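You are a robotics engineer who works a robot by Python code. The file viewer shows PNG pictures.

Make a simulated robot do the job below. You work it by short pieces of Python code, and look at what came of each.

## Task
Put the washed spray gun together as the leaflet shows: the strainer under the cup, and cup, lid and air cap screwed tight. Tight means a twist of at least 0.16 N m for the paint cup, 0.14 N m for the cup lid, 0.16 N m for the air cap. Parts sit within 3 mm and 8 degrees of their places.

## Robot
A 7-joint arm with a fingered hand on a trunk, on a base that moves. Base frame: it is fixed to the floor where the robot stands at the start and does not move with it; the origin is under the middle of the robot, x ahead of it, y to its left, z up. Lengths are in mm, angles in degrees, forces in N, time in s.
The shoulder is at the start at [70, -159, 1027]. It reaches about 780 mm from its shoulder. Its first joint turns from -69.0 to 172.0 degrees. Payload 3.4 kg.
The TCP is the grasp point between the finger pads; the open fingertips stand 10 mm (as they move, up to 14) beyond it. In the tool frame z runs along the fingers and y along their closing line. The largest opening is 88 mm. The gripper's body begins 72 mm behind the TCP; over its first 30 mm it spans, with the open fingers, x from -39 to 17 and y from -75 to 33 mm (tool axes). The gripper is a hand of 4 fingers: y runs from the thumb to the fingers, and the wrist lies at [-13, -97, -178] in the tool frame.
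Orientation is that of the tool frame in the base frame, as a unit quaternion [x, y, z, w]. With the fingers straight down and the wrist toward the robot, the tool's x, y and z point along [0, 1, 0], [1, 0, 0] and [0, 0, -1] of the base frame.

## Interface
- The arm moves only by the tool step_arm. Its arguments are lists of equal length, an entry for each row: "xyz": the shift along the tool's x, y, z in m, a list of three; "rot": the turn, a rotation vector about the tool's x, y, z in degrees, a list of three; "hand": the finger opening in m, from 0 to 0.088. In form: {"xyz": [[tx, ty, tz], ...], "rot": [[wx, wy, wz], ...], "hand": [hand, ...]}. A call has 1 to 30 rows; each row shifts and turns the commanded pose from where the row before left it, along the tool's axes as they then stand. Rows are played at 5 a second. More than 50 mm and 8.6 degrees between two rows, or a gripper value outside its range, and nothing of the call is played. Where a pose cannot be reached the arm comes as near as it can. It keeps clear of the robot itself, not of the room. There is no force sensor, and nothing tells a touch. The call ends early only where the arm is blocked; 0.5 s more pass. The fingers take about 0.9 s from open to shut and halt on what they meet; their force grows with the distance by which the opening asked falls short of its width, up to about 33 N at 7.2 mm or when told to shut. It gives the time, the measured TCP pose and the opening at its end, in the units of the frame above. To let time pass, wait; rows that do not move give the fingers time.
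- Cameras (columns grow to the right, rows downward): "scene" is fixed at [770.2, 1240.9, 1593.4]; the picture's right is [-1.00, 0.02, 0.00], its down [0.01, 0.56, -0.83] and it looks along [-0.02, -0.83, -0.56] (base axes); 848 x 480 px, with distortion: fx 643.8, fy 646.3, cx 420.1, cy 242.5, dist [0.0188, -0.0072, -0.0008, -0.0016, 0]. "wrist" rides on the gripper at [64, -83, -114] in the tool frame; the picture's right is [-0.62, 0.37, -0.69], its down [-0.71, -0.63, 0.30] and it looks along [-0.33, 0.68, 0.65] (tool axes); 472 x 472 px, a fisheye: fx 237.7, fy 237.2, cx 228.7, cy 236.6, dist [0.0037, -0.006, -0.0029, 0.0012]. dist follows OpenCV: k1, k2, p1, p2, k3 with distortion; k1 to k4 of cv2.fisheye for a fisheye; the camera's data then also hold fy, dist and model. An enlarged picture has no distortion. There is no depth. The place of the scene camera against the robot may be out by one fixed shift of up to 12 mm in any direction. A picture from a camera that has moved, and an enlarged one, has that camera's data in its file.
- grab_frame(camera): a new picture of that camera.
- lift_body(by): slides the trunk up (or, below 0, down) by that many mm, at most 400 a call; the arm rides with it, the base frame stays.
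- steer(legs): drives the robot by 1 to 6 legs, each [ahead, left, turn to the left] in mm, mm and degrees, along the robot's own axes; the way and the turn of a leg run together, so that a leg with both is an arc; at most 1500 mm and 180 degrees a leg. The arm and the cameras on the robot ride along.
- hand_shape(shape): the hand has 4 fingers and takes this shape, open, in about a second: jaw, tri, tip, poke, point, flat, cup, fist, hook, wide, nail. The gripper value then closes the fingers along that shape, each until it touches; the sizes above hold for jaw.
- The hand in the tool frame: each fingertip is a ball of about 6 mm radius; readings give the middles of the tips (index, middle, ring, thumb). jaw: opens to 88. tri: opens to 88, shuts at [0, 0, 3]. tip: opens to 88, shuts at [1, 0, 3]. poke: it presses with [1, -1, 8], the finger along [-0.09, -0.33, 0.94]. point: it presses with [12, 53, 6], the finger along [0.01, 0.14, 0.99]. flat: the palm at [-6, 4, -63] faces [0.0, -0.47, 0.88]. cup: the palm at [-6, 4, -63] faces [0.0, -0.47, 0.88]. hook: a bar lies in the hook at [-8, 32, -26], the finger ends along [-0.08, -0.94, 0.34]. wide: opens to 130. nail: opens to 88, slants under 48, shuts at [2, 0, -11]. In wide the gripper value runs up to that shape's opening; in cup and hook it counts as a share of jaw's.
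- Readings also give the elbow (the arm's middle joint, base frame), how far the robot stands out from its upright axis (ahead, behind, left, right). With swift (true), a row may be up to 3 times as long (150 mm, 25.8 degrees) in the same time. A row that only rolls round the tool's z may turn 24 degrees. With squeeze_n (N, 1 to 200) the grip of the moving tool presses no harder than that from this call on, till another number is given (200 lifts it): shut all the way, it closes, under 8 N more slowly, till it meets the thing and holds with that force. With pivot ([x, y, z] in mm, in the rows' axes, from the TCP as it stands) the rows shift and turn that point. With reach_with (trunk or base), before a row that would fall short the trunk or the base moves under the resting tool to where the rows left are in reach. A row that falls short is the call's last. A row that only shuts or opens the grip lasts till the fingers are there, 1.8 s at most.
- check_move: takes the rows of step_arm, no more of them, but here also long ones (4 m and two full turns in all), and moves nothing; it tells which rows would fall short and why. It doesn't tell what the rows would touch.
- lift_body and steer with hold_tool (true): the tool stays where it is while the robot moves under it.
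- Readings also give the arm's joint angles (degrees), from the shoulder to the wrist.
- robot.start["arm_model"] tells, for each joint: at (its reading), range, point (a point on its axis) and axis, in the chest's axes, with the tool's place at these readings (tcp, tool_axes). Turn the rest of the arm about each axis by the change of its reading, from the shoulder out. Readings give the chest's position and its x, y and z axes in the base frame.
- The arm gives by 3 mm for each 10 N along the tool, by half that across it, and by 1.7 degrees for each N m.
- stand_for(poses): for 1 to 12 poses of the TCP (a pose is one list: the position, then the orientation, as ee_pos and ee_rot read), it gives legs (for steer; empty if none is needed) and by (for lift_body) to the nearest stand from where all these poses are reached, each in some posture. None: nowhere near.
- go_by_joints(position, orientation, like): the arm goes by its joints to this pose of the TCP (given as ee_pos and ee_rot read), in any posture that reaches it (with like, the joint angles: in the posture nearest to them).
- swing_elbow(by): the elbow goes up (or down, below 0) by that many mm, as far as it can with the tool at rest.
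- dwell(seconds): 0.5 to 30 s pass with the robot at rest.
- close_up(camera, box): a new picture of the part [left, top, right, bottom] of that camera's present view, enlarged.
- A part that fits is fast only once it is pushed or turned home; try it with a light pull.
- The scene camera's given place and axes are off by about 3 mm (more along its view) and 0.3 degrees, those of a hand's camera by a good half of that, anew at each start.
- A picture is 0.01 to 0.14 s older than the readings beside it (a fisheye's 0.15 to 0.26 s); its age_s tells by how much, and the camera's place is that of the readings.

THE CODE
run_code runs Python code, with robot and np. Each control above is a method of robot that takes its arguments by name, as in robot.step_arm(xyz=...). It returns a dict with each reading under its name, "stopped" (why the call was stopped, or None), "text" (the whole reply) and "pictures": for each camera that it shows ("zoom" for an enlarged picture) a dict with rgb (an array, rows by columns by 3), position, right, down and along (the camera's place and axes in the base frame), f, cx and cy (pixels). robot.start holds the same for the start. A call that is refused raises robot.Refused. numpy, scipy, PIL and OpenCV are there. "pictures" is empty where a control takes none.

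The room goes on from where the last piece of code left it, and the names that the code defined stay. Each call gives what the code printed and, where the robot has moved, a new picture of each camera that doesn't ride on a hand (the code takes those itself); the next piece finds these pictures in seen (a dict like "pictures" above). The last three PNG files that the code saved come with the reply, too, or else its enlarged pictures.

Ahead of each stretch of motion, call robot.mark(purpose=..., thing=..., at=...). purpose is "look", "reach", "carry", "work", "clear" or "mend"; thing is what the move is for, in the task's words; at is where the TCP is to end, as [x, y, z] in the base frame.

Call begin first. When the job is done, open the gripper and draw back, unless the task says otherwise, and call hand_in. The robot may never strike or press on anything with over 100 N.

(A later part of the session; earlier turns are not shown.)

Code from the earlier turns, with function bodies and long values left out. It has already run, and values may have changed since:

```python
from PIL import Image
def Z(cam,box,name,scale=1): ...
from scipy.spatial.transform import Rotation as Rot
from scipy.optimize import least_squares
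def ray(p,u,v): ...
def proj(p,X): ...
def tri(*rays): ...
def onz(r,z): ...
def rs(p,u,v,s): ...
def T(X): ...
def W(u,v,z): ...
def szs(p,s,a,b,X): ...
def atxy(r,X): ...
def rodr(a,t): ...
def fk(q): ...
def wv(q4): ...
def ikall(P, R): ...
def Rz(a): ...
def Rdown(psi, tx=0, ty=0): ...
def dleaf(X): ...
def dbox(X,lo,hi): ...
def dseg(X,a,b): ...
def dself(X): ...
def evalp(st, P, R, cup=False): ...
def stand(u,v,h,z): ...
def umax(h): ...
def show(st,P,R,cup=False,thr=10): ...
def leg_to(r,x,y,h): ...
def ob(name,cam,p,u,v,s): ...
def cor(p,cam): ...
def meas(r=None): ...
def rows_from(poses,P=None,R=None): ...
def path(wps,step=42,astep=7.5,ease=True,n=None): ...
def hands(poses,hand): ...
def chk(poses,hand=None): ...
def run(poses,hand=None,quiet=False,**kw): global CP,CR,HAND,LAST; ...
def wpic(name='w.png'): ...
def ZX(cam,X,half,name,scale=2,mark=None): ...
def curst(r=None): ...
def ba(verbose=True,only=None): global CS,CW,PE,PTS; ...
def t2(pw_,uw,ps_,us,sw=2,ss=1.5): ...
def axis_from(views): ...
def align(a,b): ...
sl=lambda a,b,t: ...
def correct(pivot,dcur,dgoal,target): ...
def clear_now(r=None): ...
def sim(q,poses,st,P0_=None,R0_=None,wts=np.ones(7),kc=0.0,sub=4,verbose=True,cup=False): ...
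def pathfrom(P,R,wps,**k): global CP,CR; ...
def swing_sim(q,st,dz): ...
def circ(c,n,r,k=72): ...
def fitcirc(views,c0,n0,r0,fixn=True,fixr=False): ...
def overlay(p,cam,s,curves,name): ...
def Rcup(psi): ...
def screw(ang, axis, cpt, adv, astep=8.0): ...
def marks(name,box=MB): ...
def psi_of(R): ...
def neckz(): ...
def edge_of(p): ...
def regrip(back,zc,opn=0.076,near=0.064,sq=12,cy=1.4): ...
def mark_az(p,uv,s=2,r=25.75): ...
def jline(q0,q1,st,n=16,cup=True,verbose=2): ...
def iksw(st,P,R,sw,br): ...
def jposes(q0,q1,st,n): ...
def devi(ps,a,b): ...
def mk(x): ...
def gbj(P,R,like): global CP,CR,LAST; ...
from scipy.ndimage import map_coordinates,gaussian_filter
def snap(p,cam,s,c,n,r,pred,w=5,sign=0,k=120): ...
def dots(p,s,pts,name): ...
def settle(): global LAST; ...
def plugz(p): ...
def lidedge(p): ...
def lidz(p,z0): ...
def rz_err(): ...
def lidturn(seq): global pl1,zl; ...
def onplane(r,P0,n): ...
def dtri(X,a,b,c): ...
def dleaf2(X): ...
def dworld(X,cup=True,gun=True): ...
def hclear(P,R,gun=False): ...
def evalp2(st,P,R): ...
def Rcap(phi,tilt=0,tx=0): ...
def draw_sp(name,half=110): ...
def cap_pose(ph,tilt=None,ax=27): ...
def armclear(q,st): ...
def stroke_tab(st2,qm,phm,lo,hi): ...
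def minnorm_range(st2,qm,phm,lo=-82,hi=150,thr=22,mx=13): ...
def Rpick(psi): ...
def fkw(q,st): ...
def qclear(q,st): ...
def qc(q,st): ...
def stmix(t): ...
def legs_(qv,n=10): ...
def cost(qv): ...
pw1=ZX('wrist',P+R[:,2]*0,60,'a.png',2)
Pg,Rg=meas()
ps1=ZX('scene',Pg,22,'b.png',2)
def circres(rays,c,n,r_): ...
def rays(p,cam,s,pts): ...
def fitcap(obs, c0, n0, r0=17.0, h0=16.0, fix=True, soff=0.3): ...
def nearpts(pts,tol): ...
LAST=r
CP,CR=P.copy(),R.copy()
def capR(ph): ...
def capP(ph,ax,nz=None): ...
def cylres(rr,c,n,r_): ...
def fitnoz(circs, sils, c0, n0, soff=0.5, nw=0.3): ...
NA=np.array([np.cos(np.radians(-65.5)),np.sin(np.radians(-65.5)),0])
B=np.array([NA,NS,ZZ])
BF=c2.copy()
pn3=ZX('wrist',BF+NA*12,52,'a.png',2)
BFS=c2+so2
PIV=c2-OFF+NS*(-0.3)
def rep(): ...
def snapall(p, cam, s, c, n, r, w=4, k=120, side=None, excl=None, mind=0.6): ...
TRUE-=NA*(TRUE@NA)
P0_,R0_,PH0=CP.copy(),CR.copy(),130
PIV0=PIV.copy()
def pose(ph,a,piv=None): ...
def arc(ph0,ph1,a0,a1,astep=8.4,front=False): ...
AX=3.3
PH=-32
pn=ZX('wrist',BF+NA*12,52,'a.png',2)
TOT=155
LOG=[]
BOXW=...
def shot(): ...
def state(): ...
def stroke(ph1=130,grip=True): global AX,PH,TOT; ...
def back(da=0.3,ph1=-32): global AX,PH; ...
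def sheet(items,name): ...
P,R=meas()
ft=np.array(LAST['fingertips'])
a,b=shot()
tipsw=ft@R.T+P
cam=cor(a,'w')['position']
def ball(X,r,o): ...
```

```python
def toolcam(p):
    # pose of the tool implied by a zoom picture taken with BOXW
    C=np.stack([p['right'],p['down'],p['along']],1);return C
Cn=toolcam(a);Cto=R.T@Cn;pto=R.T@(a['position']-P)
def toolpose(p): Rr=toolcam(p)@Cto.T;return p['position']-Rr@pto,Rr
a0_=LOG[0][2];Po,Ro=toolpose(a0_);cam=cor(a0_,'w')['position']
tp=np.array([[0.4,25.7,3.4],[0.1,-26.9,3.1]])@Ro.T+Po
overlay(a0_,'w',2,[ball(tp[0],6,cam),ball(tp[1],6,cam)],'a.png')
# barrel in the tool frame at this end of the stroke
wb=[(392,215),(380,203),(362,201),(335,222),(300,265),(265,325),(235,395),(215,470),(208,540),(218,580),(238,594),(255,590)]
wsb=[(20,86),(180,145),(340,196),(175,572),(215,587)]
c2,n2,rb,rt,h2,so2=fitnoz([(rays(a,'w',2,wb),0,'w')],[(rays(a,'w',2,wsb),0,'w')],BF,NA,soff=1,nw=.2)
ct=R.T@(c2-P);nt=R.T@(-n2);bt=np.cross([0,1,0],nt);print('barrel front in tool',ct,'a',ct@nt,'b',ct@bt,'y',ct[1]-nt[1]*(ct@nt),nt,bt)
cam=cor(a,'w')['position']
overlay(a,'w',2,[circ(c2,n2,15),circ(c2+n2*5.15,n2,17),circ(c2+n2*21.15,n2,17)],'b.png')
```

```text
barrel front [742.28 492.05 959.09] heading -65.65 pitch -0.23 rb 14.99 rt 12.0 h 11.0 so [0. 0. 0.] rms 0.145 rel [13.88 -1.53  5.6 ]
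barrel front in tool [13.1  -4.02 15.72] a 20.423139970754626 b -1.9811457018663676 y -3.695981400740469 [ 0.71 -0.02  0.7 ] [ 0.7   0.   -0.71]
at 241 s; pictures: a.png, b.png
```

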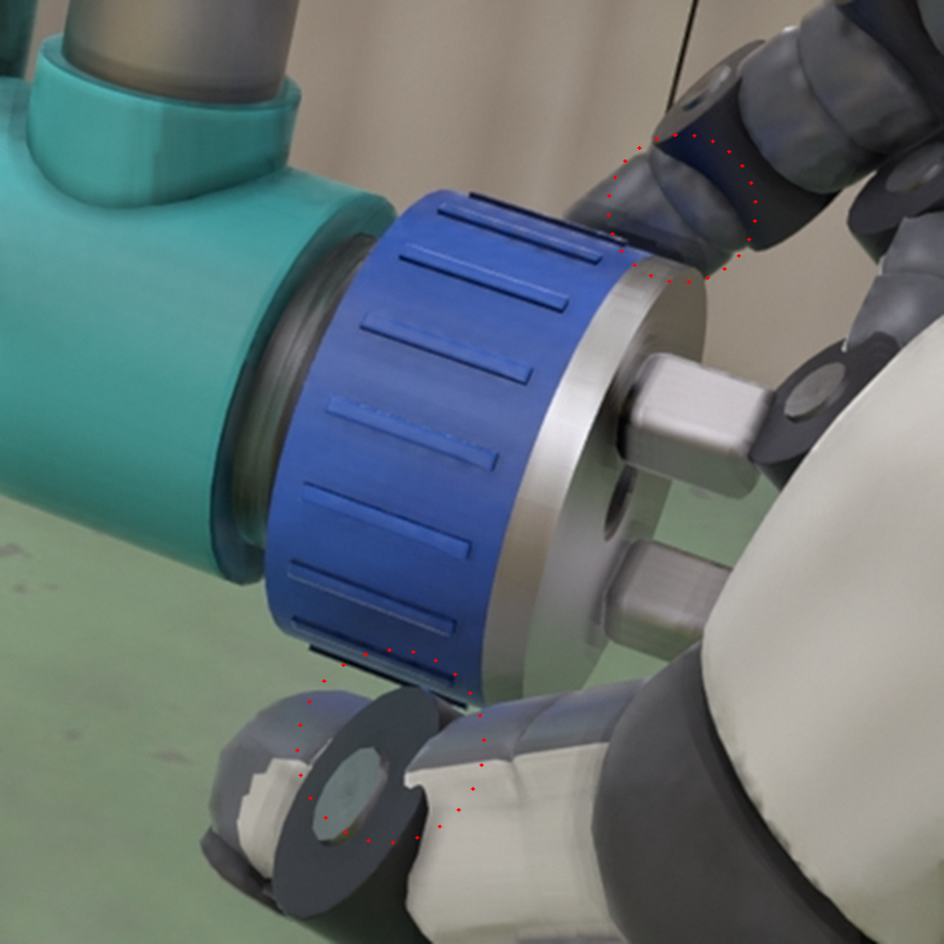

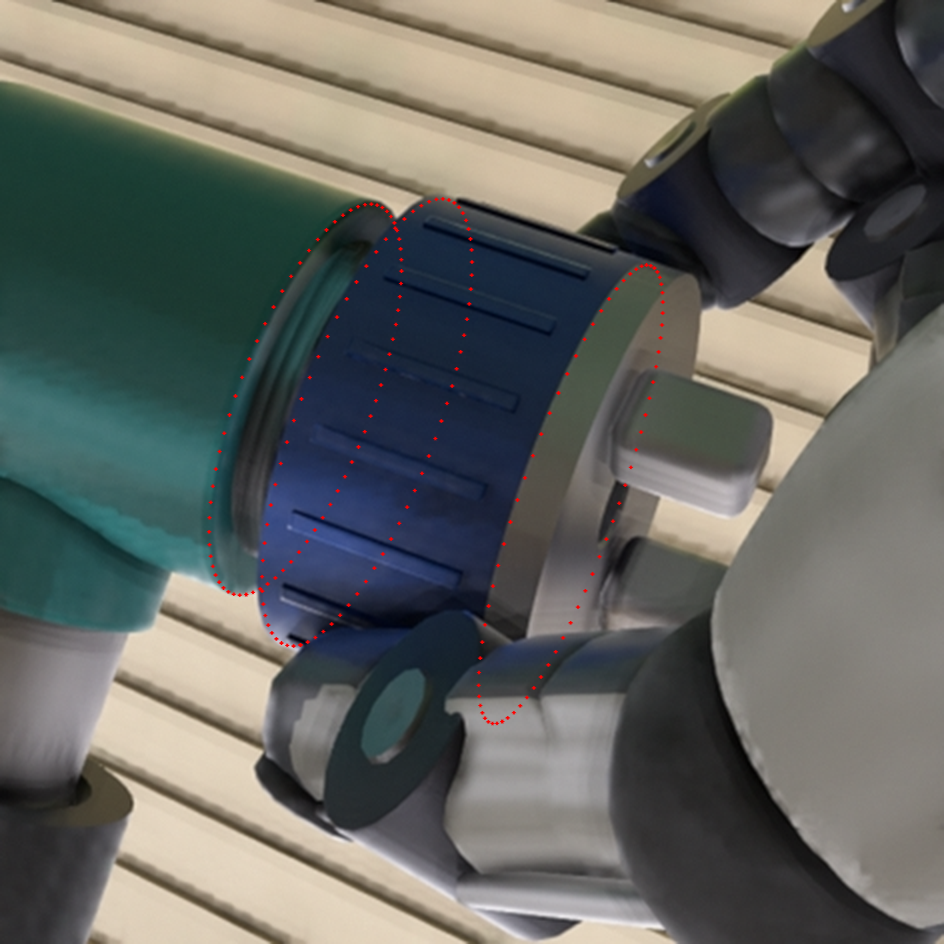

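```python
print(CW,CS)
o1,d1=rs(cor(a,'w'),355,715,2);o2,d2=rs(cor(b,'s'),730,310,2)
X=tri((o1-c2,d1),(o2-BFS,d2));print(X)
X=np.array(X[0] if isinstance(X,tuple) else X)
yb=R[:,1];bb=R@bt
print('thumb centre: from barrel front',X@NA,'b',X@bb,'y',X@yb,'radius',np.linalg.norm(X-NA*(X@NA)),'tool',R.T@(X+c2-P))
# via pose pictures
o1,d1=rs(cor(pw1,'w'),320,622,2);o2,d2=rs(cor(ps1,'s'),1175,590,2)
X=tri((o1,d1),(o2-np.array([-0.26,-0.73,1.42]),d2));X=np.array(X[0] if isinstance(X,tuple) else X);print('thumb at via, tool',Rg.T@(X-Pg))
print(a.keys(),a['f'],a['cx'],a['cy'],a.get('age_s'))
```

```text
[-0.26  3.27 -4.23 -0.13  0.06 -0.03] [ 9.58 -2.06 -7.61  0.27  0.13  0.27]
(array([13.69, -8.39, 18.13]), [0.02, 0.02])
thumb centre: from barrel front 13.316023586337312 b -4.8474857326609415 y -19.50264092437884 radius 20.236049888325965 tool [  0.07 -23.52   9.66]
thumb at via, tool [  3.1  -22.05   4.73]
dict_keys(['position', 'right', 'down', 'along', 'f', 'cx', 'cy', 'age_s', 'rgb']) 1093.5 333.0 60.2 0.213
at 241 s; pictures: none, as the robot has not moved
```

```python
print(pto,Cto.T.round(3))
print(Rg.T@(pw1['position']-Pg),(Rg.T@toolcam(pw1)).T.round(3))
Cto=Rg.T@toolcam(pw1);pto=Rg.T@(pw1['position']-Pg)
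def intool(p,X,n):
    Pp_,Rp_=toolpose(p);return Rp_.T@(X-Pp_),Rp_.T@n
NTT=np.array([.707,0,.707]);BT=np.array([.707,0,-.707])
def aby(v): return np.array([v@NTT,v@BT,v[1]])
print('end2',toolpose(a)[0]-P,aby(intool(a,c2,-n2)[0]))
print('end1',aby(intool(pn,np.array([742.4,492.39,957.49]),-n2)[0]) if False else '')
print('start',aby(intool(pn3,np.array([744.53,493.07,953.25]),-n2)[0]))
wb=[(396,215),(388,200),(370,194),(342,212),(305,255),(268,320),(238,390),(217,465),(210,530),(220,570),(240,584),(262,578)]
wsb=[(300,170),(355,190),(5,498),(100,533),(200,570)]
c3,n3,*_=fitnoz([(rays(a0_,'w',2,wb),0,'w')],[(rays(a0_,'w',2,wsb),0,'w')],BF,NA,soff=1,nw=.2)
print('open',aby(intool(a0_,c3,-n3)[0]))
Po,Ro=toolpose(a0_);tp=np.array([[0.4,25.7,3.4],[0.1,-26.9,3.1]])@Ro.T+Po
overlay(a0_,'w',2,[ball(tp[0],6,cam*0+cor(a0_,'w')['position']),ball(tp[1],6,cor(a0_,'w')['position'])],'a.png')
```

```text
[  65.15  -86.21 -112.58] [[-0.62  0.37 -0.69]
 [-0.72 -0.63  0.3 ]
 [-0.33  0.68  0.66]]
[  65.08  -83.23 -114.84] [[-0.62  0.37 -0.69]
 [-0.71 -0.63  0.3 ]
 [-0.33  0.68  0.65]]
end2 [-0.02  1.98  3.68] [18.59 -0.08 -0.6 ]
end1 
start [17.29 -0.05 -0.1 ]
barrel front [744.69 492.99 953.47] heading -64.7 pitch -0.68 rb 15.0 rt 12.0 h 11.0 so [0. 0. 0.] rms 0.084 rel [14.03  1.06 -0.02]
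open [18.73  0.09  0.06]
at 241 s; pictures: a.png
```

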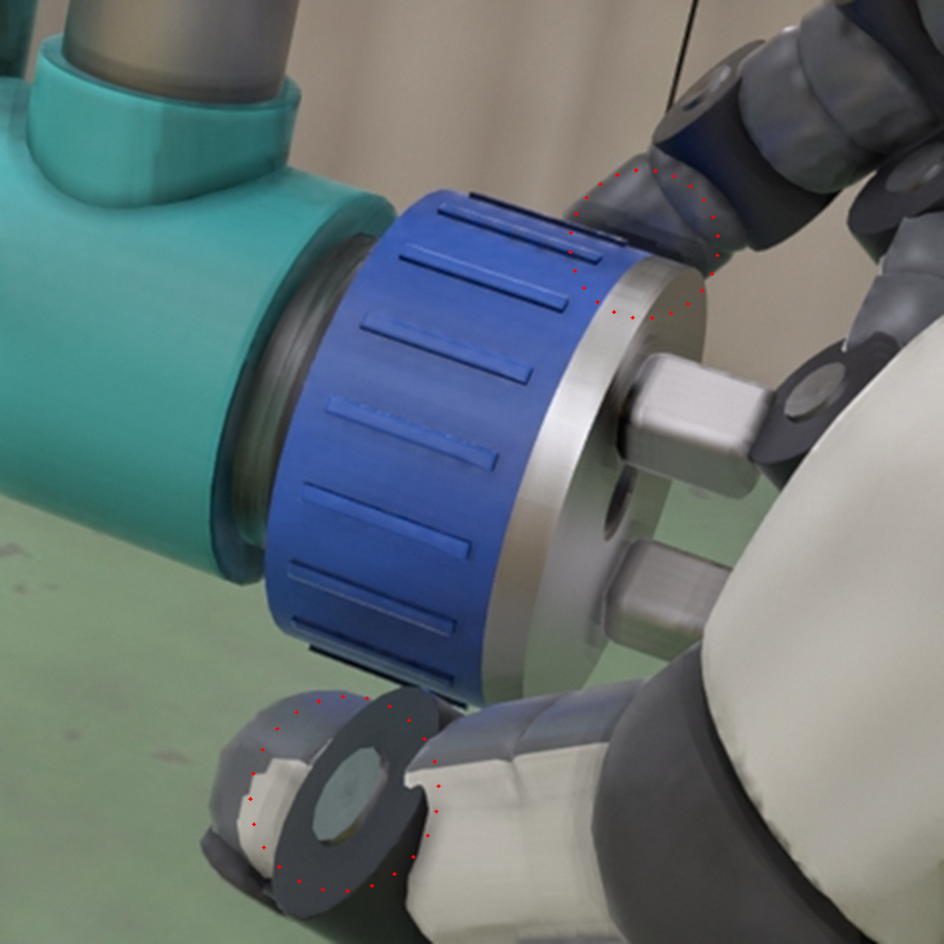

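```python
P0_=P0_+R0_@BT*2.5
print('clear',[min(float(hclear(pose(ph,a_)[0]+TRUE,pose(ph,a_)[1]).min()) for ph in range(-32,131,4)) for a_ in (3,0,-2)])
LOG=[]
for k in range(3):
    if not back(da=0.0): break
    ok,e,ft=stroke()
    if not ok or e[0]>0.45 or abs(ft[3,0])>2.2: print('resistance');break
sheet(LOG,'a.png')
```

```text
clear [17.041940046102447, 17.282145456001317, 15.389632491465207]
t 247.0 pos [751.7 475.8 955.9] err [ 0.46 -0.3  -0.04] rot err [-0.16 -0.01  0.17] w 40.2 q [110.3, 2.7, 20.1, 126.3, 16.9, 100.3, 22.8] elbow [781.3, 305.9, 1273.5] chest z 1203.7  {"joints allow a turn about the tool's z of": [360.0, -110.0]}
  TOT 317 PH -32 t 247.0 off [ 0.47  0.3  -0.04] rot err [-0.06 -0.15  0.17] index [ 0.  25.   1.8] thumb [  0.5 -27.4   3. ] w 40.2 q [110.   3.  20. 126.  17. 100.  23.]
t 252.5 pos [752.4 476.5 954.2] err [-0.17 -0.95  2.71] rot err [0.21 0.27 0.3 ] w 26.3 q [91.8, 28.4, 20.5, 65.2, 42.8, -87.1, 61.0] elbow [888.8, 247.6, 1187.3] chest z 1205.1  {"joints allow a turn about the tool's z of": [30.0, -190.0]}
  TOT 479 PH 130 t 252.5 off [ 0.8  -0.55  2.71] rot err [-0.16  0.31  0.3 ] index [-0.4 19.5  3.4] thumb [ -1.  -21.1   2.2] w 26.3 q [ 92.  28.  20.  65.  43. -87.  61.]
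t 258.3 pos [753.4 476.2 954.6] err [ 2.44 -0.52 -1.34] rot err [0.16 0.1  0.18] w 39.7 q [109.6, 4.2, 20.7, 126.3, 15.7, 100.9, 21.5] elbow [788.6, 306.6, 1273.3] chest z 1204.8  {"joints allow a turn about the tool's z of": [360.0, -120.0]}
  TOT 479 PH -32 t 258.3 off [ 1.49  2.01 -1.34] rot err [-0.02  0.19  0.18] index [ 0.3 25.7  3.6] thumb [  0.1 -27.2   2.4] w 39.7 q [110.   4.  21. 126.  16. 101.  22.]
t 263.8 pos [752.  476.3 955.5] err [-0.29 -1.77  4.01] rot err [0.31 0.03 0.14] w 27.0 q [92.1, 28.0, 19.6, 65.5, 43.8, -87.2, 60.5] elbow [887.1, 250.4, 1186.0] chest z 1203.2  {"joints allow a turn about the tool's z of": [30.0, -190.0]}
  TOT 641 PH 130 t 263.8 off [ 1.49 -0.99  4.01] rot err [0.1  0.29 0.14] index [-0.8 19.2  3.4] thumb [ -1.2 -21.    2.1] w 27.0 q [ 92.  28.  20.  66.  44. -87.  60.]
t 269.7 pos [754.9 476.1 954.7] err [ 4.22 -1.23 -1.24] rot err [ 0.14 -0.04  0.22] w 39.8 q [109.2, 5.2, 21.1, 126.1, 14.8, 101.1, 20.5] elbow [792.9, 306.5, 1270.4] chest z 1203.9  {"joints allow a turn about the tool's z of": [360.0, -120.0]}
  TOT 641 PH -32 t 269.7 off [ 2.87  3.33 -1.24] rot err [0.09 0.11 0.22] index [ 0.2 24.9  3. ] thumb [ -0.1 -27.3   2.3] w 39.8 q [109.   5.  21. 126.  15. 101.  20.]
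t 275.4 pos [751.1 476.5 955.7] err [-0.91 -2.18  4.21] rot err [0.15 0.25 0.37] w 24.1 q [92.2, 27.4, 18.6, 65.1, 44.7, -88.0, 60.3] elbow [884.2, 252.5, 1186.4] chest z 1204.0  {"joints allow a turn about the tool's z of": [30.0, -190.0]}
  TOT 803 PH 130 t 275.4 off [ 1.61 -1.73  4.21] rot err [-0.17  0.25  0.37] index [-0.7 18.7  2.9] thumb [ -1.1 -21.1   1.6] w 24.1 q [ 92.  27.  19.  65.  45. -88.  60.]
at 275 s; pictures: scene, tmp.png, a.png
```

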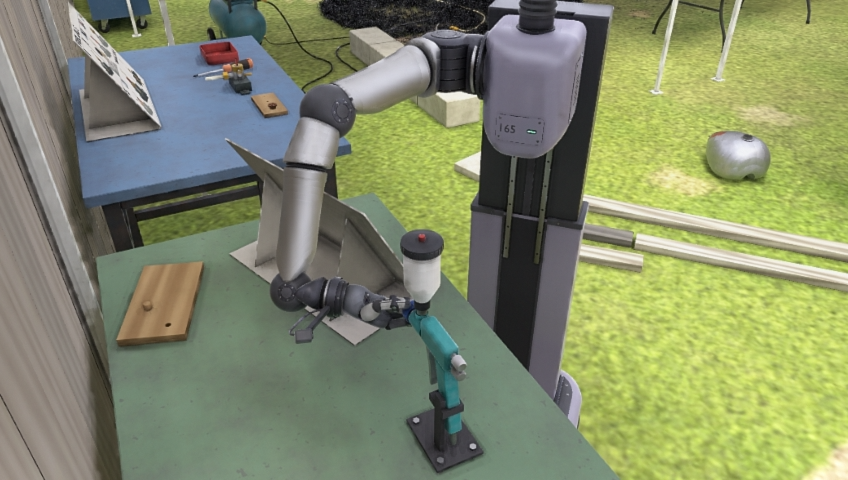

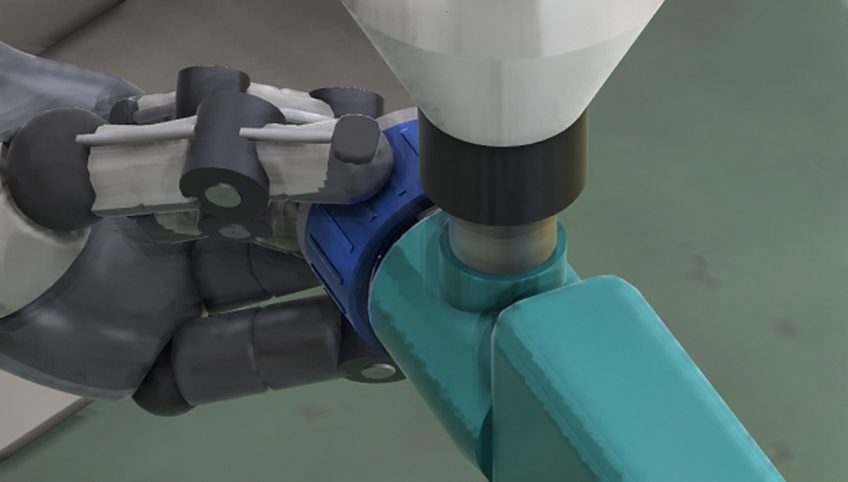

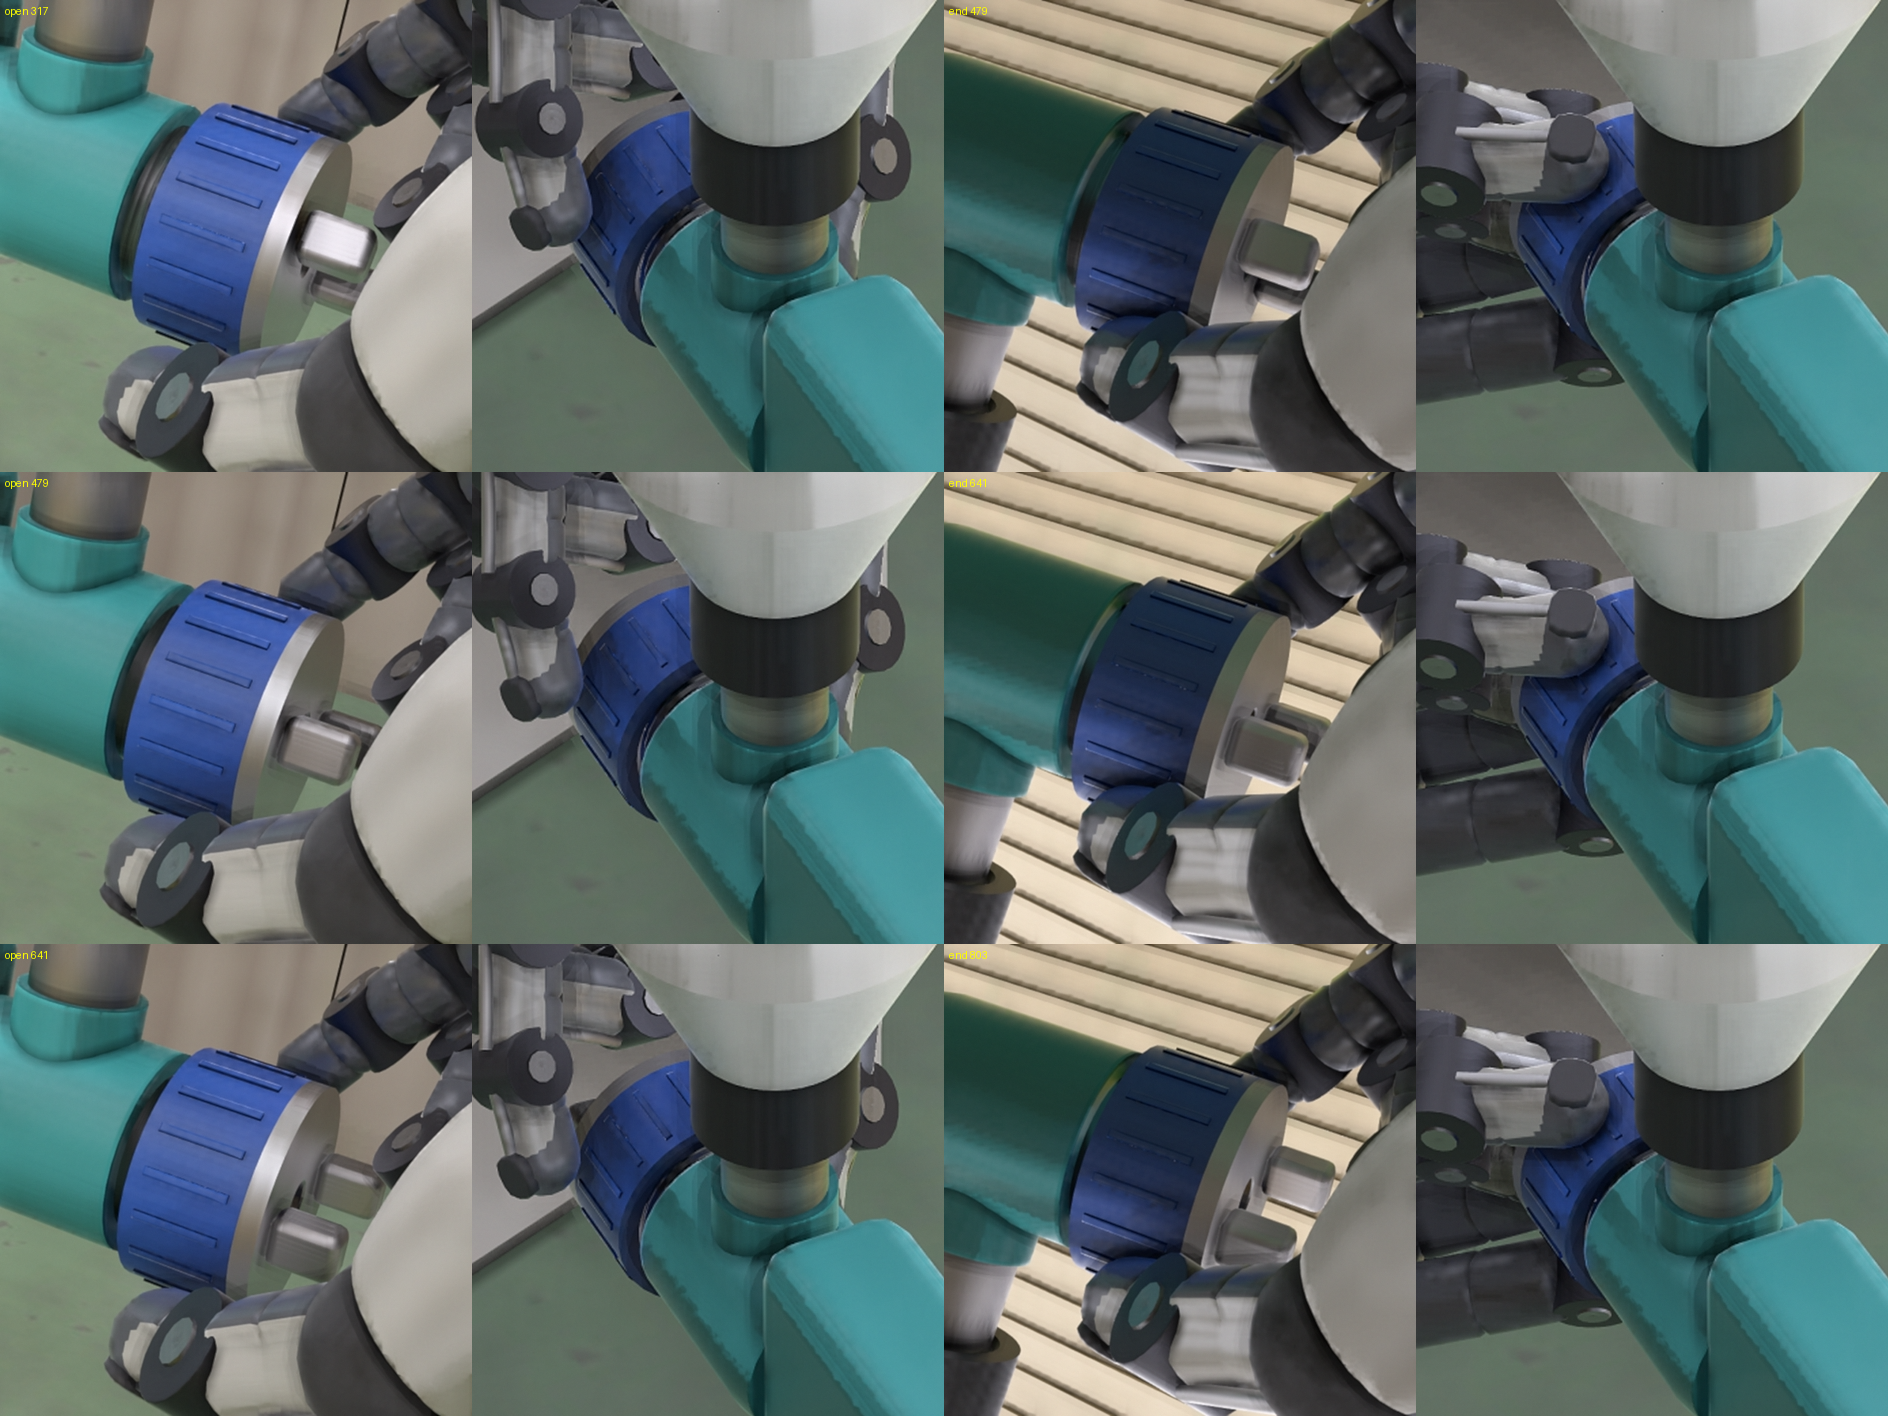

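```python
def edge(p,s,X,w=3,mind=.8):
    cc=cor(p,'w');g=gaussian_filter(p['rgb'].astype(float),(0.7,0.7,0));uv=proj(cc,X);tg=np.gradient(uv,axis=0);nm=np.stack([tg[:,1],-tg[:,0]],1);nm/=np.linalg.norm(nm,axis=1)[:,None]
    t=np.arange(-w,w+.01,.25);out=[]
    for a_,b_ in zip(uv,nm):
        pr=np.stack([map_coordinates(g[...,j],[(a_[1]+t*b_[1]),(a_[0]+t*b_[0])],order=1,mode='nearest') for j in range(3)],1);d=np.linalg.norm(np.gradient(pr,axis=0),axis=1);j=d.argmax()
        if 0<j<len(t)-1 and d[j]>mind: out.append(rs(cc,*(a_+t[j]*b_),1))
    return out
def model(p,x):
    Pp_,Rp_=toolpose(p);n=Rp_@(NTT+x[3]*BT+x[4]*np.array([0,1,0]));n/=np.linalg.norm(n);c=Pp_+Rp_@(x[0]*NTT+x[1]*BT+x[2]*np.array([0,1,0]))
    v=cor(p,'w')['position']-c;v-=n*(v@n);D=np.linalg.norm(v);v/=D;u=np.cross(n,v)
    if u@Rp_[:,1]<0:u=-u
    def ar(c_,r,a0,a1): t=np.radians(np.linspace(a0,a1,16))[:,None];return c_+r*(np.cos(t)*v+np.sin(t)*u)
    def sil(r,s0,s1,sg): t=sg*np.arccos(r/D);return c+r*(np.cos(t)*v+np.sin(t)*u)+n*np.linspace(s0,s1,8)[:,None]
    cr=c-n*x[5]
    return c,n,[('c',c,15,ar(c,15,-75,60)),('c',cr,17,ar(cr,17,-75,75)),('c',cr-n*16,17,ar(cr-n*16,17,-45,75)),('s',c,15,sil(15,1,4,1)),('s',c,15,sil(15,0.5,3,-1))]
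def gapfit(p,x0,name=None):
    x=np.array(x0,float)
    for w in (9,5,3,2):
        E=[edge(p,1,m[3],w) for m in model(p,x)[2]]
        def res(y):
            c,n,M=model(p,y);return np.r_[np.concatenate([(circres if m[0]=='c' else cylres)(e_,m[1],n,m[2]) for m,e_ in zip(M,E) if e_]),y[3:5]*10,(y[1:3]-x0[1:3])*.05]
        s=least_squares(res,x,x_scale=[1,1,1,.02,.02,1],loss='soft_l1',f_scale=.08,max_nfev=25);x=s.x
    print('barrel a,b,y',x[:3],'tilt',np.degrees(x[3:5]),'gap',round(x[5],2),'med res',np.median(np.abs(s.fun)).round(3))
    if name: overlay(p,'w',2,[m[3] for m in model(p,x)[2]],name)
    return x
xo=gapfit(LOG[-2][2],np.array([19.5,-2.5,-.5,0,0,3.8]),'a.png')
a,b=shot();xe=gapfit(a,np.array([19.,-2.5,-.5,0,0,3.15]),'b.png')
print(AX)
```

```text
barrel a,b,y [18.18 -0.42 -1.89] tilt [ 0.23 -0.49] gap 3.36 med res 0.041
barrel a,b,y [14.76  3.3  -4.12] tilt [-0.13 -0.55] gap 1.94 med res 0.038
0.5999999999999999
at 275 s; pictures: a.png, tmp.png, b.png
```

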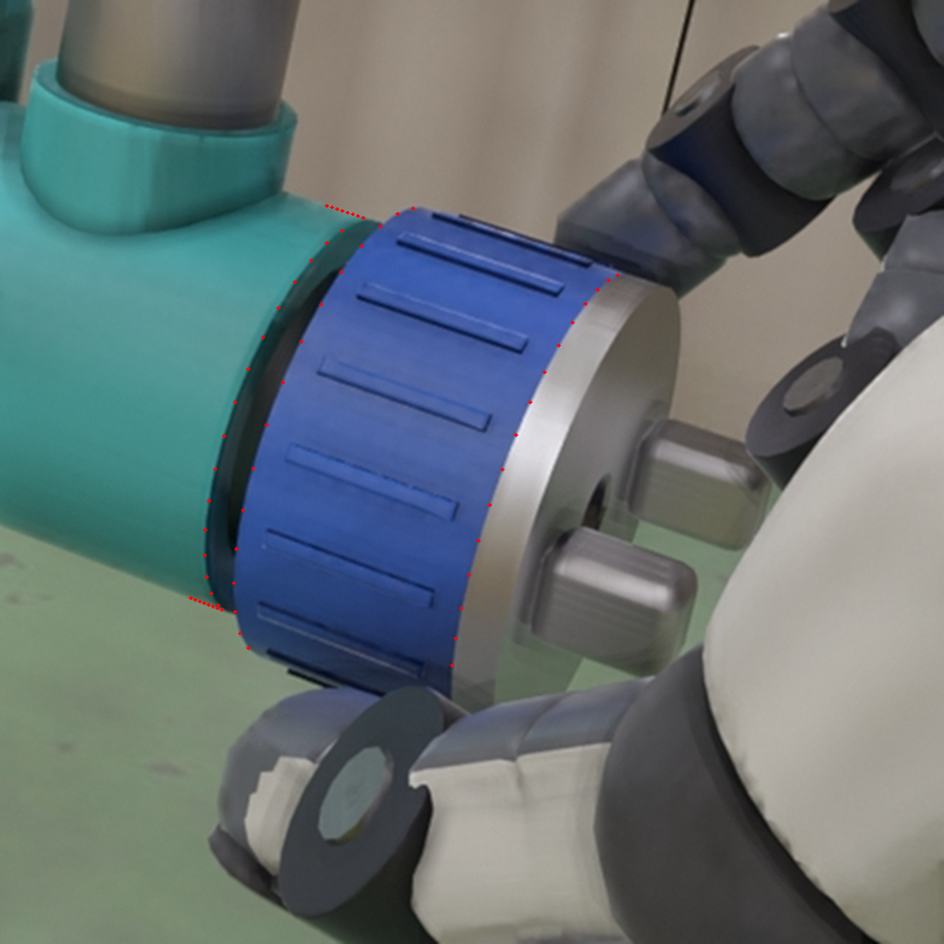

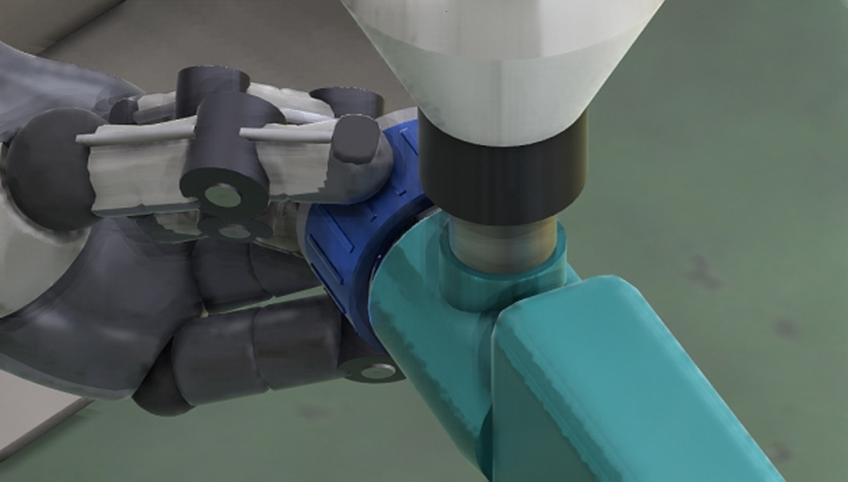

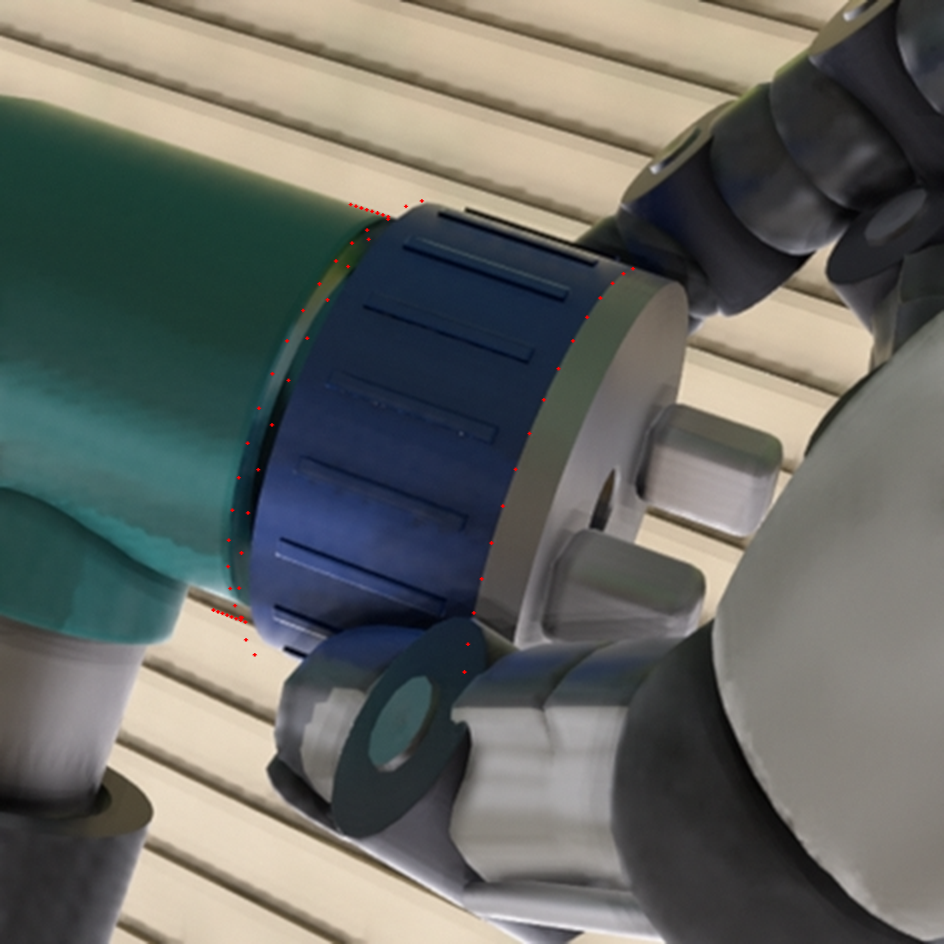

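```python
def handfit(p,wb,wsb,w0,w1,x0,name=None):
    E=[rays(p,'w',2,z) for z in (wb,w0,w1,wsb)]
    def res(y):
        c,n,M=model(p,y);return np.r_[np.concatenate([(circres if m[0]=='c' else cylres)(e_,m[1],n,m[2]) for m,e_ in zip(M,E) if e_]),y[3:5]*10]
    s=least_squares(res,np.array(x0,float),x_scale=[1,1,1,.02,.02,1],loss='soft_l1',f_scale=.15);x=s.x
    print('barrel a,b,y',x[:3],'tilt',np.degrees(x[3:5]),'gap',round(x[5],2),'med res',np.median(np.abs(s.fun)).round(3))
    if name: overlay(p,'w',2,[m[3] for m in model(p,x)[2]],name)
    return x
xo=handfit(LOG[-2][2],[(362,221),(335,235),(295,283),(262,340),(235,405),(216,475),(206,540),(210,590),(222,608)],[(290,193),(350,213),(5,527),(100,562),(195,598)],
 [(420,208),(385,226),(345,272),(305,332),(272,405),(248,480),(236,550),(237,610),(252,652)],[(622,274),(590,297),(560,345),(528,405),(498,475),(472,555),(457,630),(452,695)],[19.5,-2.5,-.5,0,0,3.8],'a.png')
xe=handfit(a,[(385,218),(355,235),(322,275),(288,330),(258,400),(238,470),(227,535),(228,580),(240,612)],[(40,100),(200,158),(350,207),(192,588),(225,603)],
 [(430,204),(395,222),(360,268),(322,330),(290,400),(265,475),(251,545),(250,600),(265,645)],[(635,269),(605,295),(572,342),(540,405),(512,480),(490,550),(478,615)],[19.,-2.5,-.5,0,0,3.15],'b.png')
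```

```text
barrel a,b,y [17.91 -0.32 -1.94] tilt [-0.35 -0.07] gap 3.36 med res 0.051
barrel a,b,y [16.68 -0.13 -1.41] tilt [ 0.07 -0.41] gap 2.84 med res 0.065
at 275 s; pictures: a.png, b.png
```

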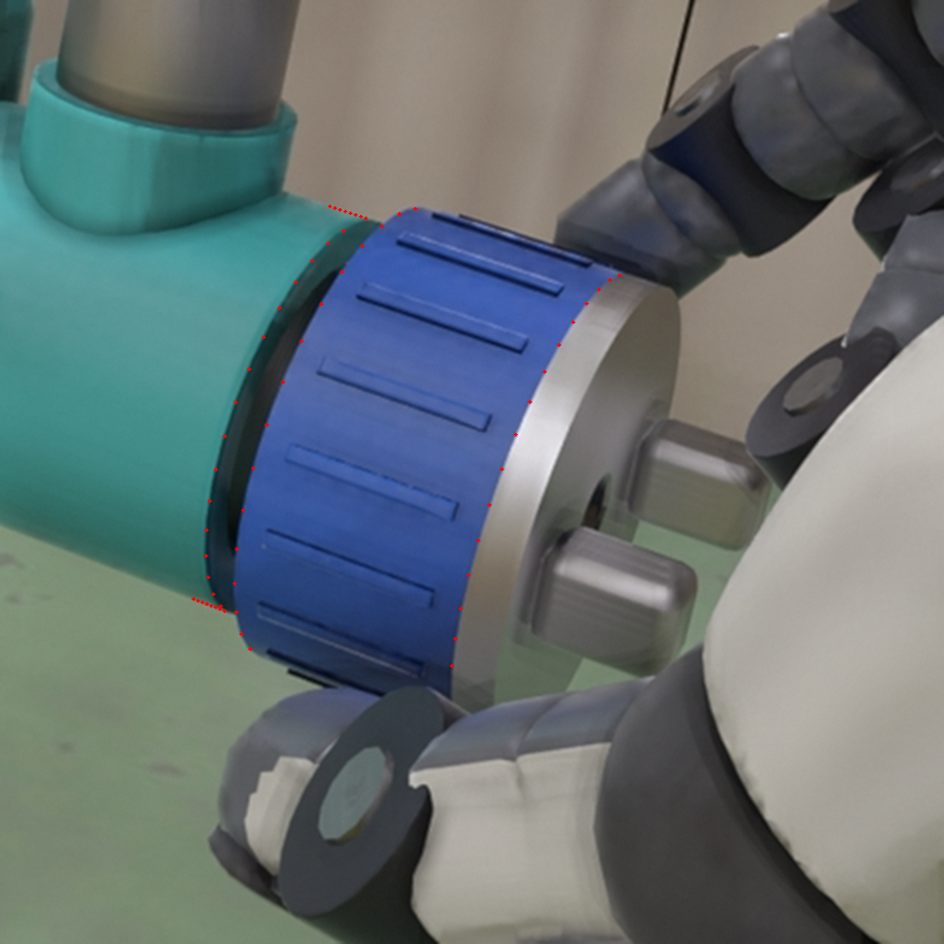

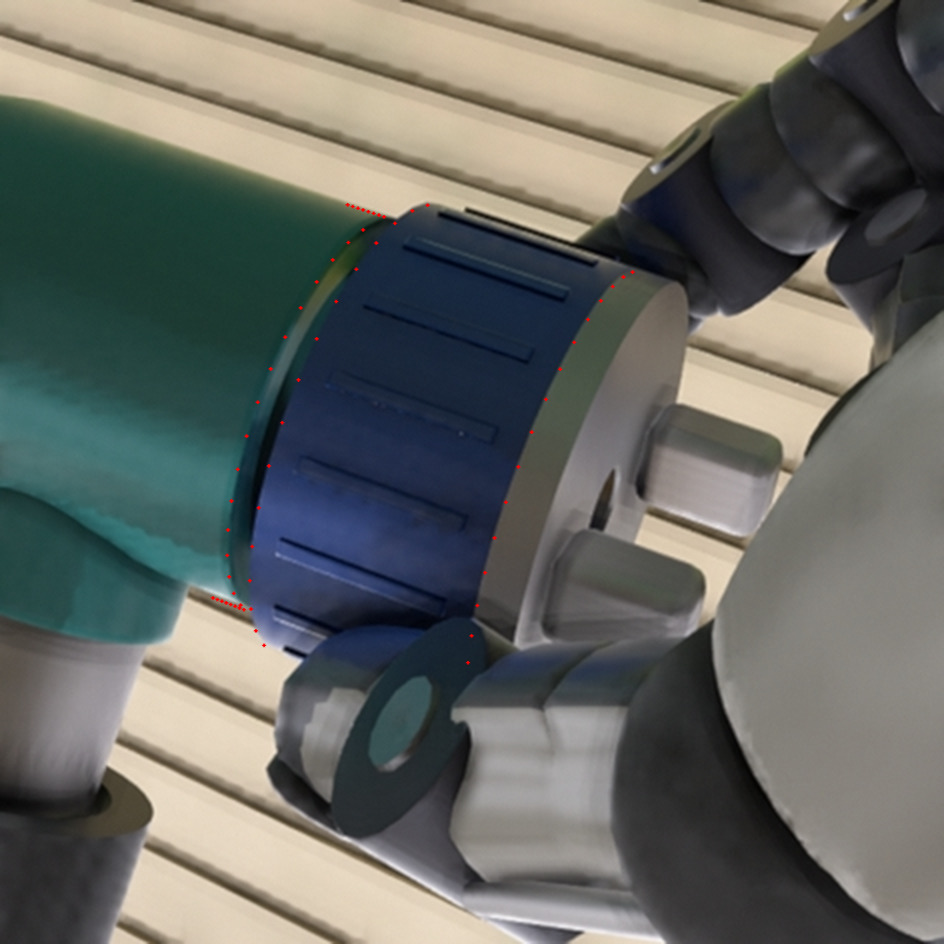

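```python
P0_=P0_+R0_@(BT*2.0+np.array([0,-1.4,0]))
LOG=[]
for k in range(2):
    if not back(da=[-2.2,-0.5][k],ph1=-35): break
    ok,e,ft=stroke(132)
    if not ok or e[0]>0.45 or abs(ft[3,0])>2.2: print('resistance');break
sheet(LOG,'a.png')
```

```text
t 281.3 pos [748.9 476.5 956.3] err [ 1.62 -2.46 -0.45] rot err [ 0.    0.14 -0.04] w 39.6 q [107.6, 3.7, 21.6, 124.9, 15.4, 104.3, 19.2] elbow [787.6, 310.3, 1264.0] chest z 1204.8  {"joints allow a turn about the tool's z of": [230.0, -110.0]}
  TOT 803 PH -35 t 281.3 off [ 2.91  0.45 -0.45] rot err [-0.12  0.06 -0.04] index [-0.1 26.3  3.9] thumb [  0.1 -27.1   1.8] w 39.6 q [108.   4.  22. 125.  15. 104.  19.]
t 286.8 pos [753.7 480.  952.2] err [ 0.76 -2.3   1.05] rot err [ 0.03 -0.02  0.15] w 25.6 q [90.5, 26.1, 17.9, 62.4, 46.8, -90.3, 61.5] elbow [880.8, 255.5, 1178.7] chest z 1204.8  {"joints allow a turn about the tool's z of": [30.0, -190.0]}
  TOT 970 PH 132 t 286.8 off [ 2.41 -0.26  1.05] rot err [0.03 0.01 0.15] index [-1.4 20.1  3.4] thumb [ -1.5 -20.3   2.3] w 25.6 q [ 90.  26.  18.  62.  47. -90.  62.]
t 292.5 pos [749.5 479.5 955.5] err [ 2.72 -0.55 -1.25] rot err [-0.12  0.11  0.11] w 39.9 q [107.6, 4.5, 22.3, 124.9, 15.0, 104.0, 18.1] elbow [791.0, 312.4, 1264.2] chest z 1204.8  {"joints allow a turn about the tool's z of": [240.0, -110.0]}
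  TOT 970 PH -35 t 292.5 off [ 1.62  2.24 -1.25] rot err [-0.15 -0.06  0.11] index [ 0.3 26.2  3.7] thumb [  0.5 -26.7   2.1] w 39.9 q [108.   4.  22. 125.  15. 104.  18.]
t 298.0 pos [759.4 484.7 948. ] err [ 6.96  1.31 -3.15] rot err [-0.13 -0.41 -0.1 ] w 23.8 q [90.1, 25.3, 16.7, 61.2, 48.0, -90.8, 61.1] elbow [878.4, 256.5, 1178.5] chest z 1205.1  {"joints allow a turn about the tool's z of": [30.0, -190.0]}
  TOT 1137 PH 132 t 298.0 off [ 1.69  6.87 -3.15] rot err [ 0.32 -0.29 -0.1 ] index [ 2.3 15.2  3.8] thumb [  3.9 -14.    1.3] w 23.8 q [ 90.  25.  17.  61.  48. -91.  61.]
resistance
at 298 s; pictures: scene, tmp.png, a.png
```

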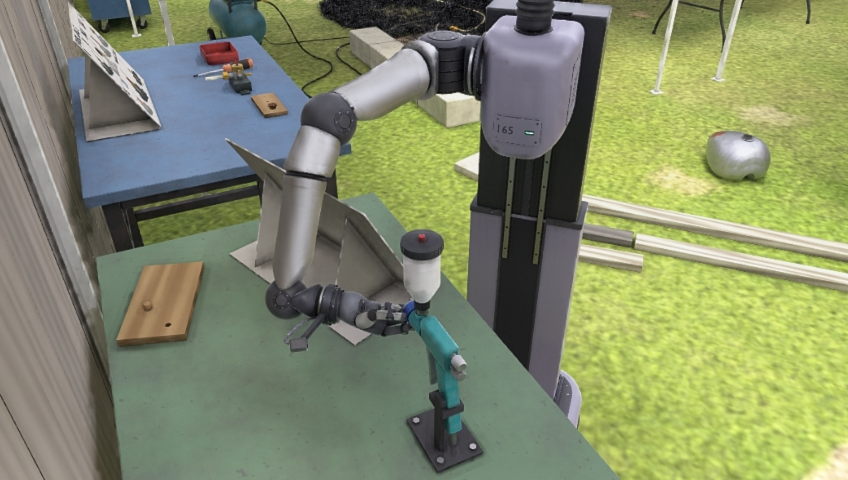

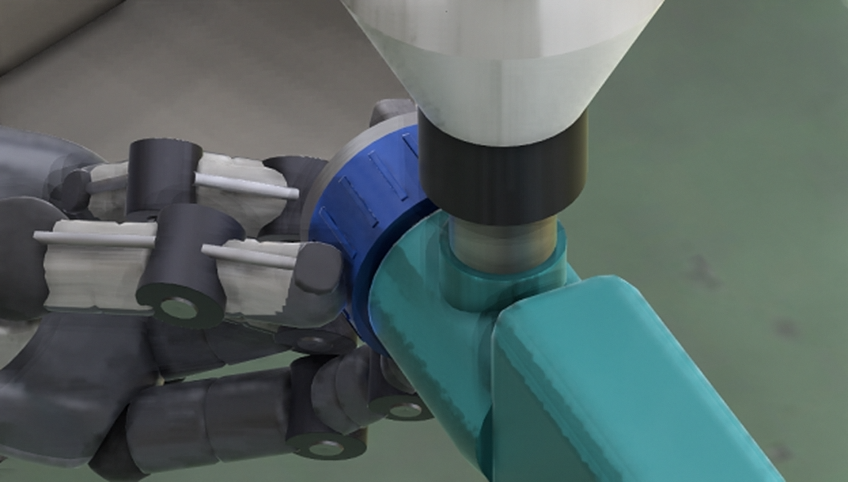

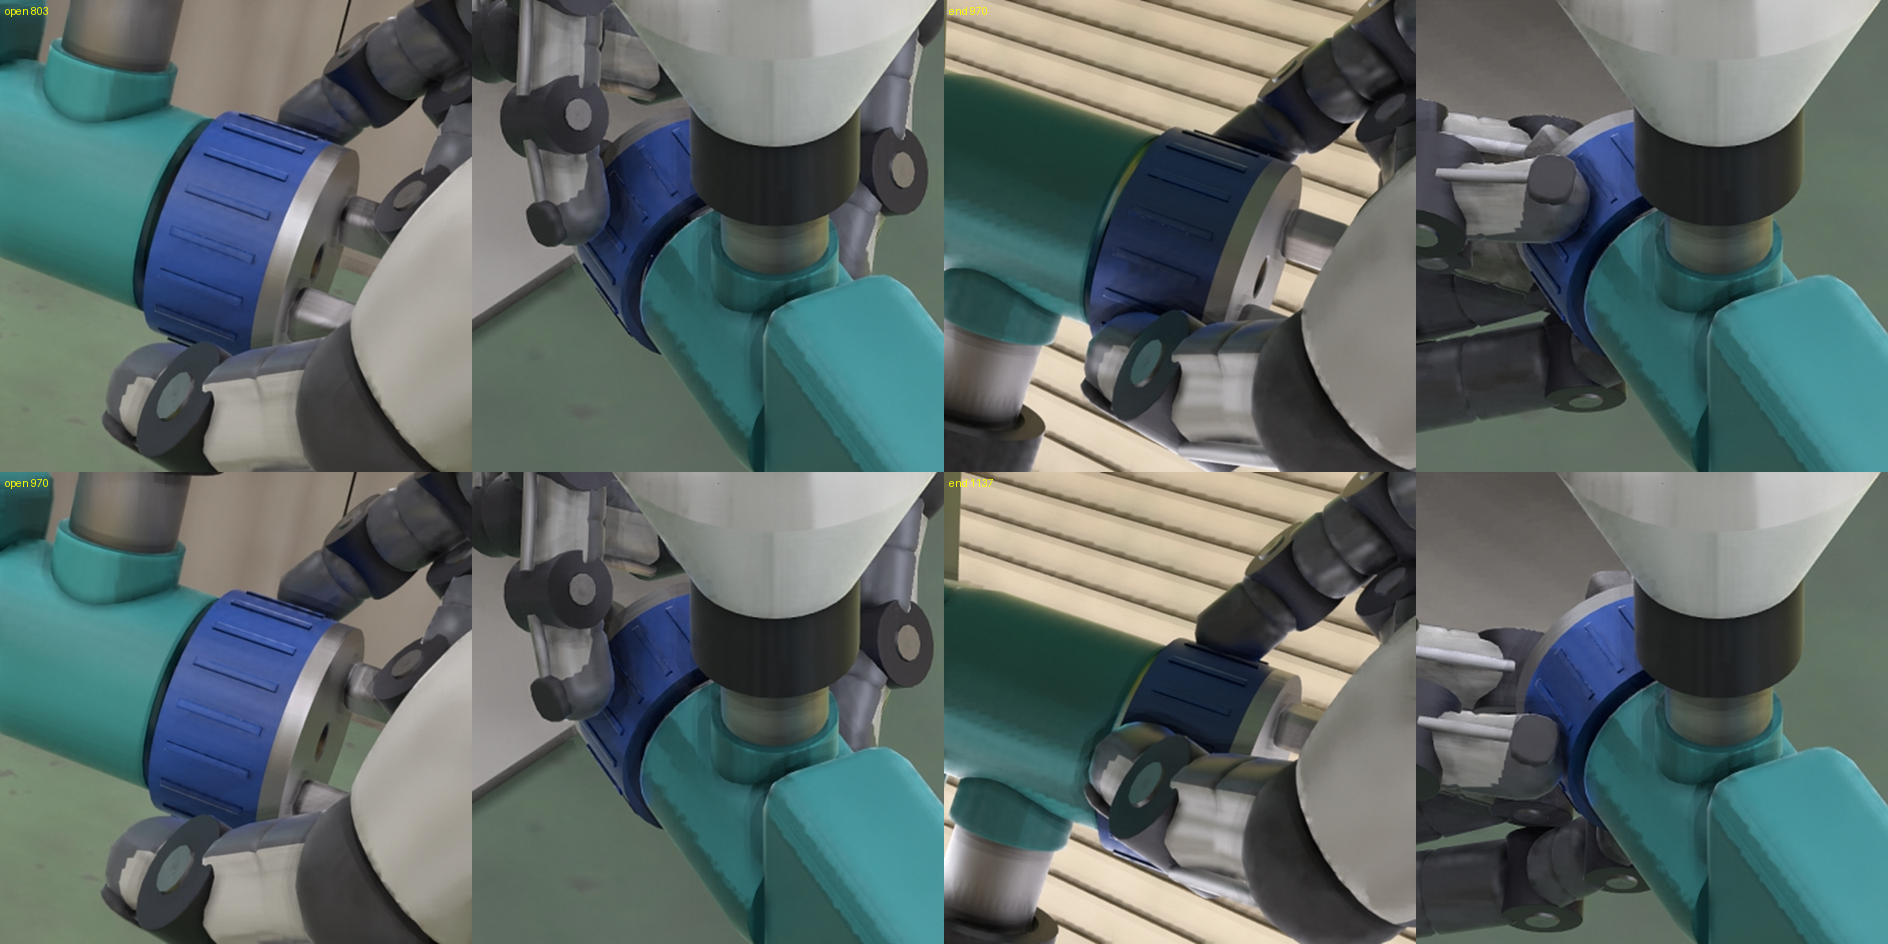

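```python
a,b=shot();Pp_,Rp_=toolpose(a);print(B@(Pp_-CP),np.degrees(B@Rot.from_matrix(Rp_@CR.T).as_rotvec()))
Image.fromarray(a['rgb']).resize((944,944),Image.LANCZOS).save('a.png')
cs=BFS+NA*2.0
overlay(b,'s',2,[circ(cs,NA,17),circ(cs+NA*16,NA,17)],'b.png')
Image.fromarray(np.hstack([LOG[1][2]['rgb'],LOG[2][2]['rgb']])).resize((1888,944),Image.LANCZOS).save('c.png')
```

```text
[ 1.02  7.5  -2.78] [ 0.31 -0.25 -0.34]
at 298 s; pictures: a.png, b.png, c.png
```

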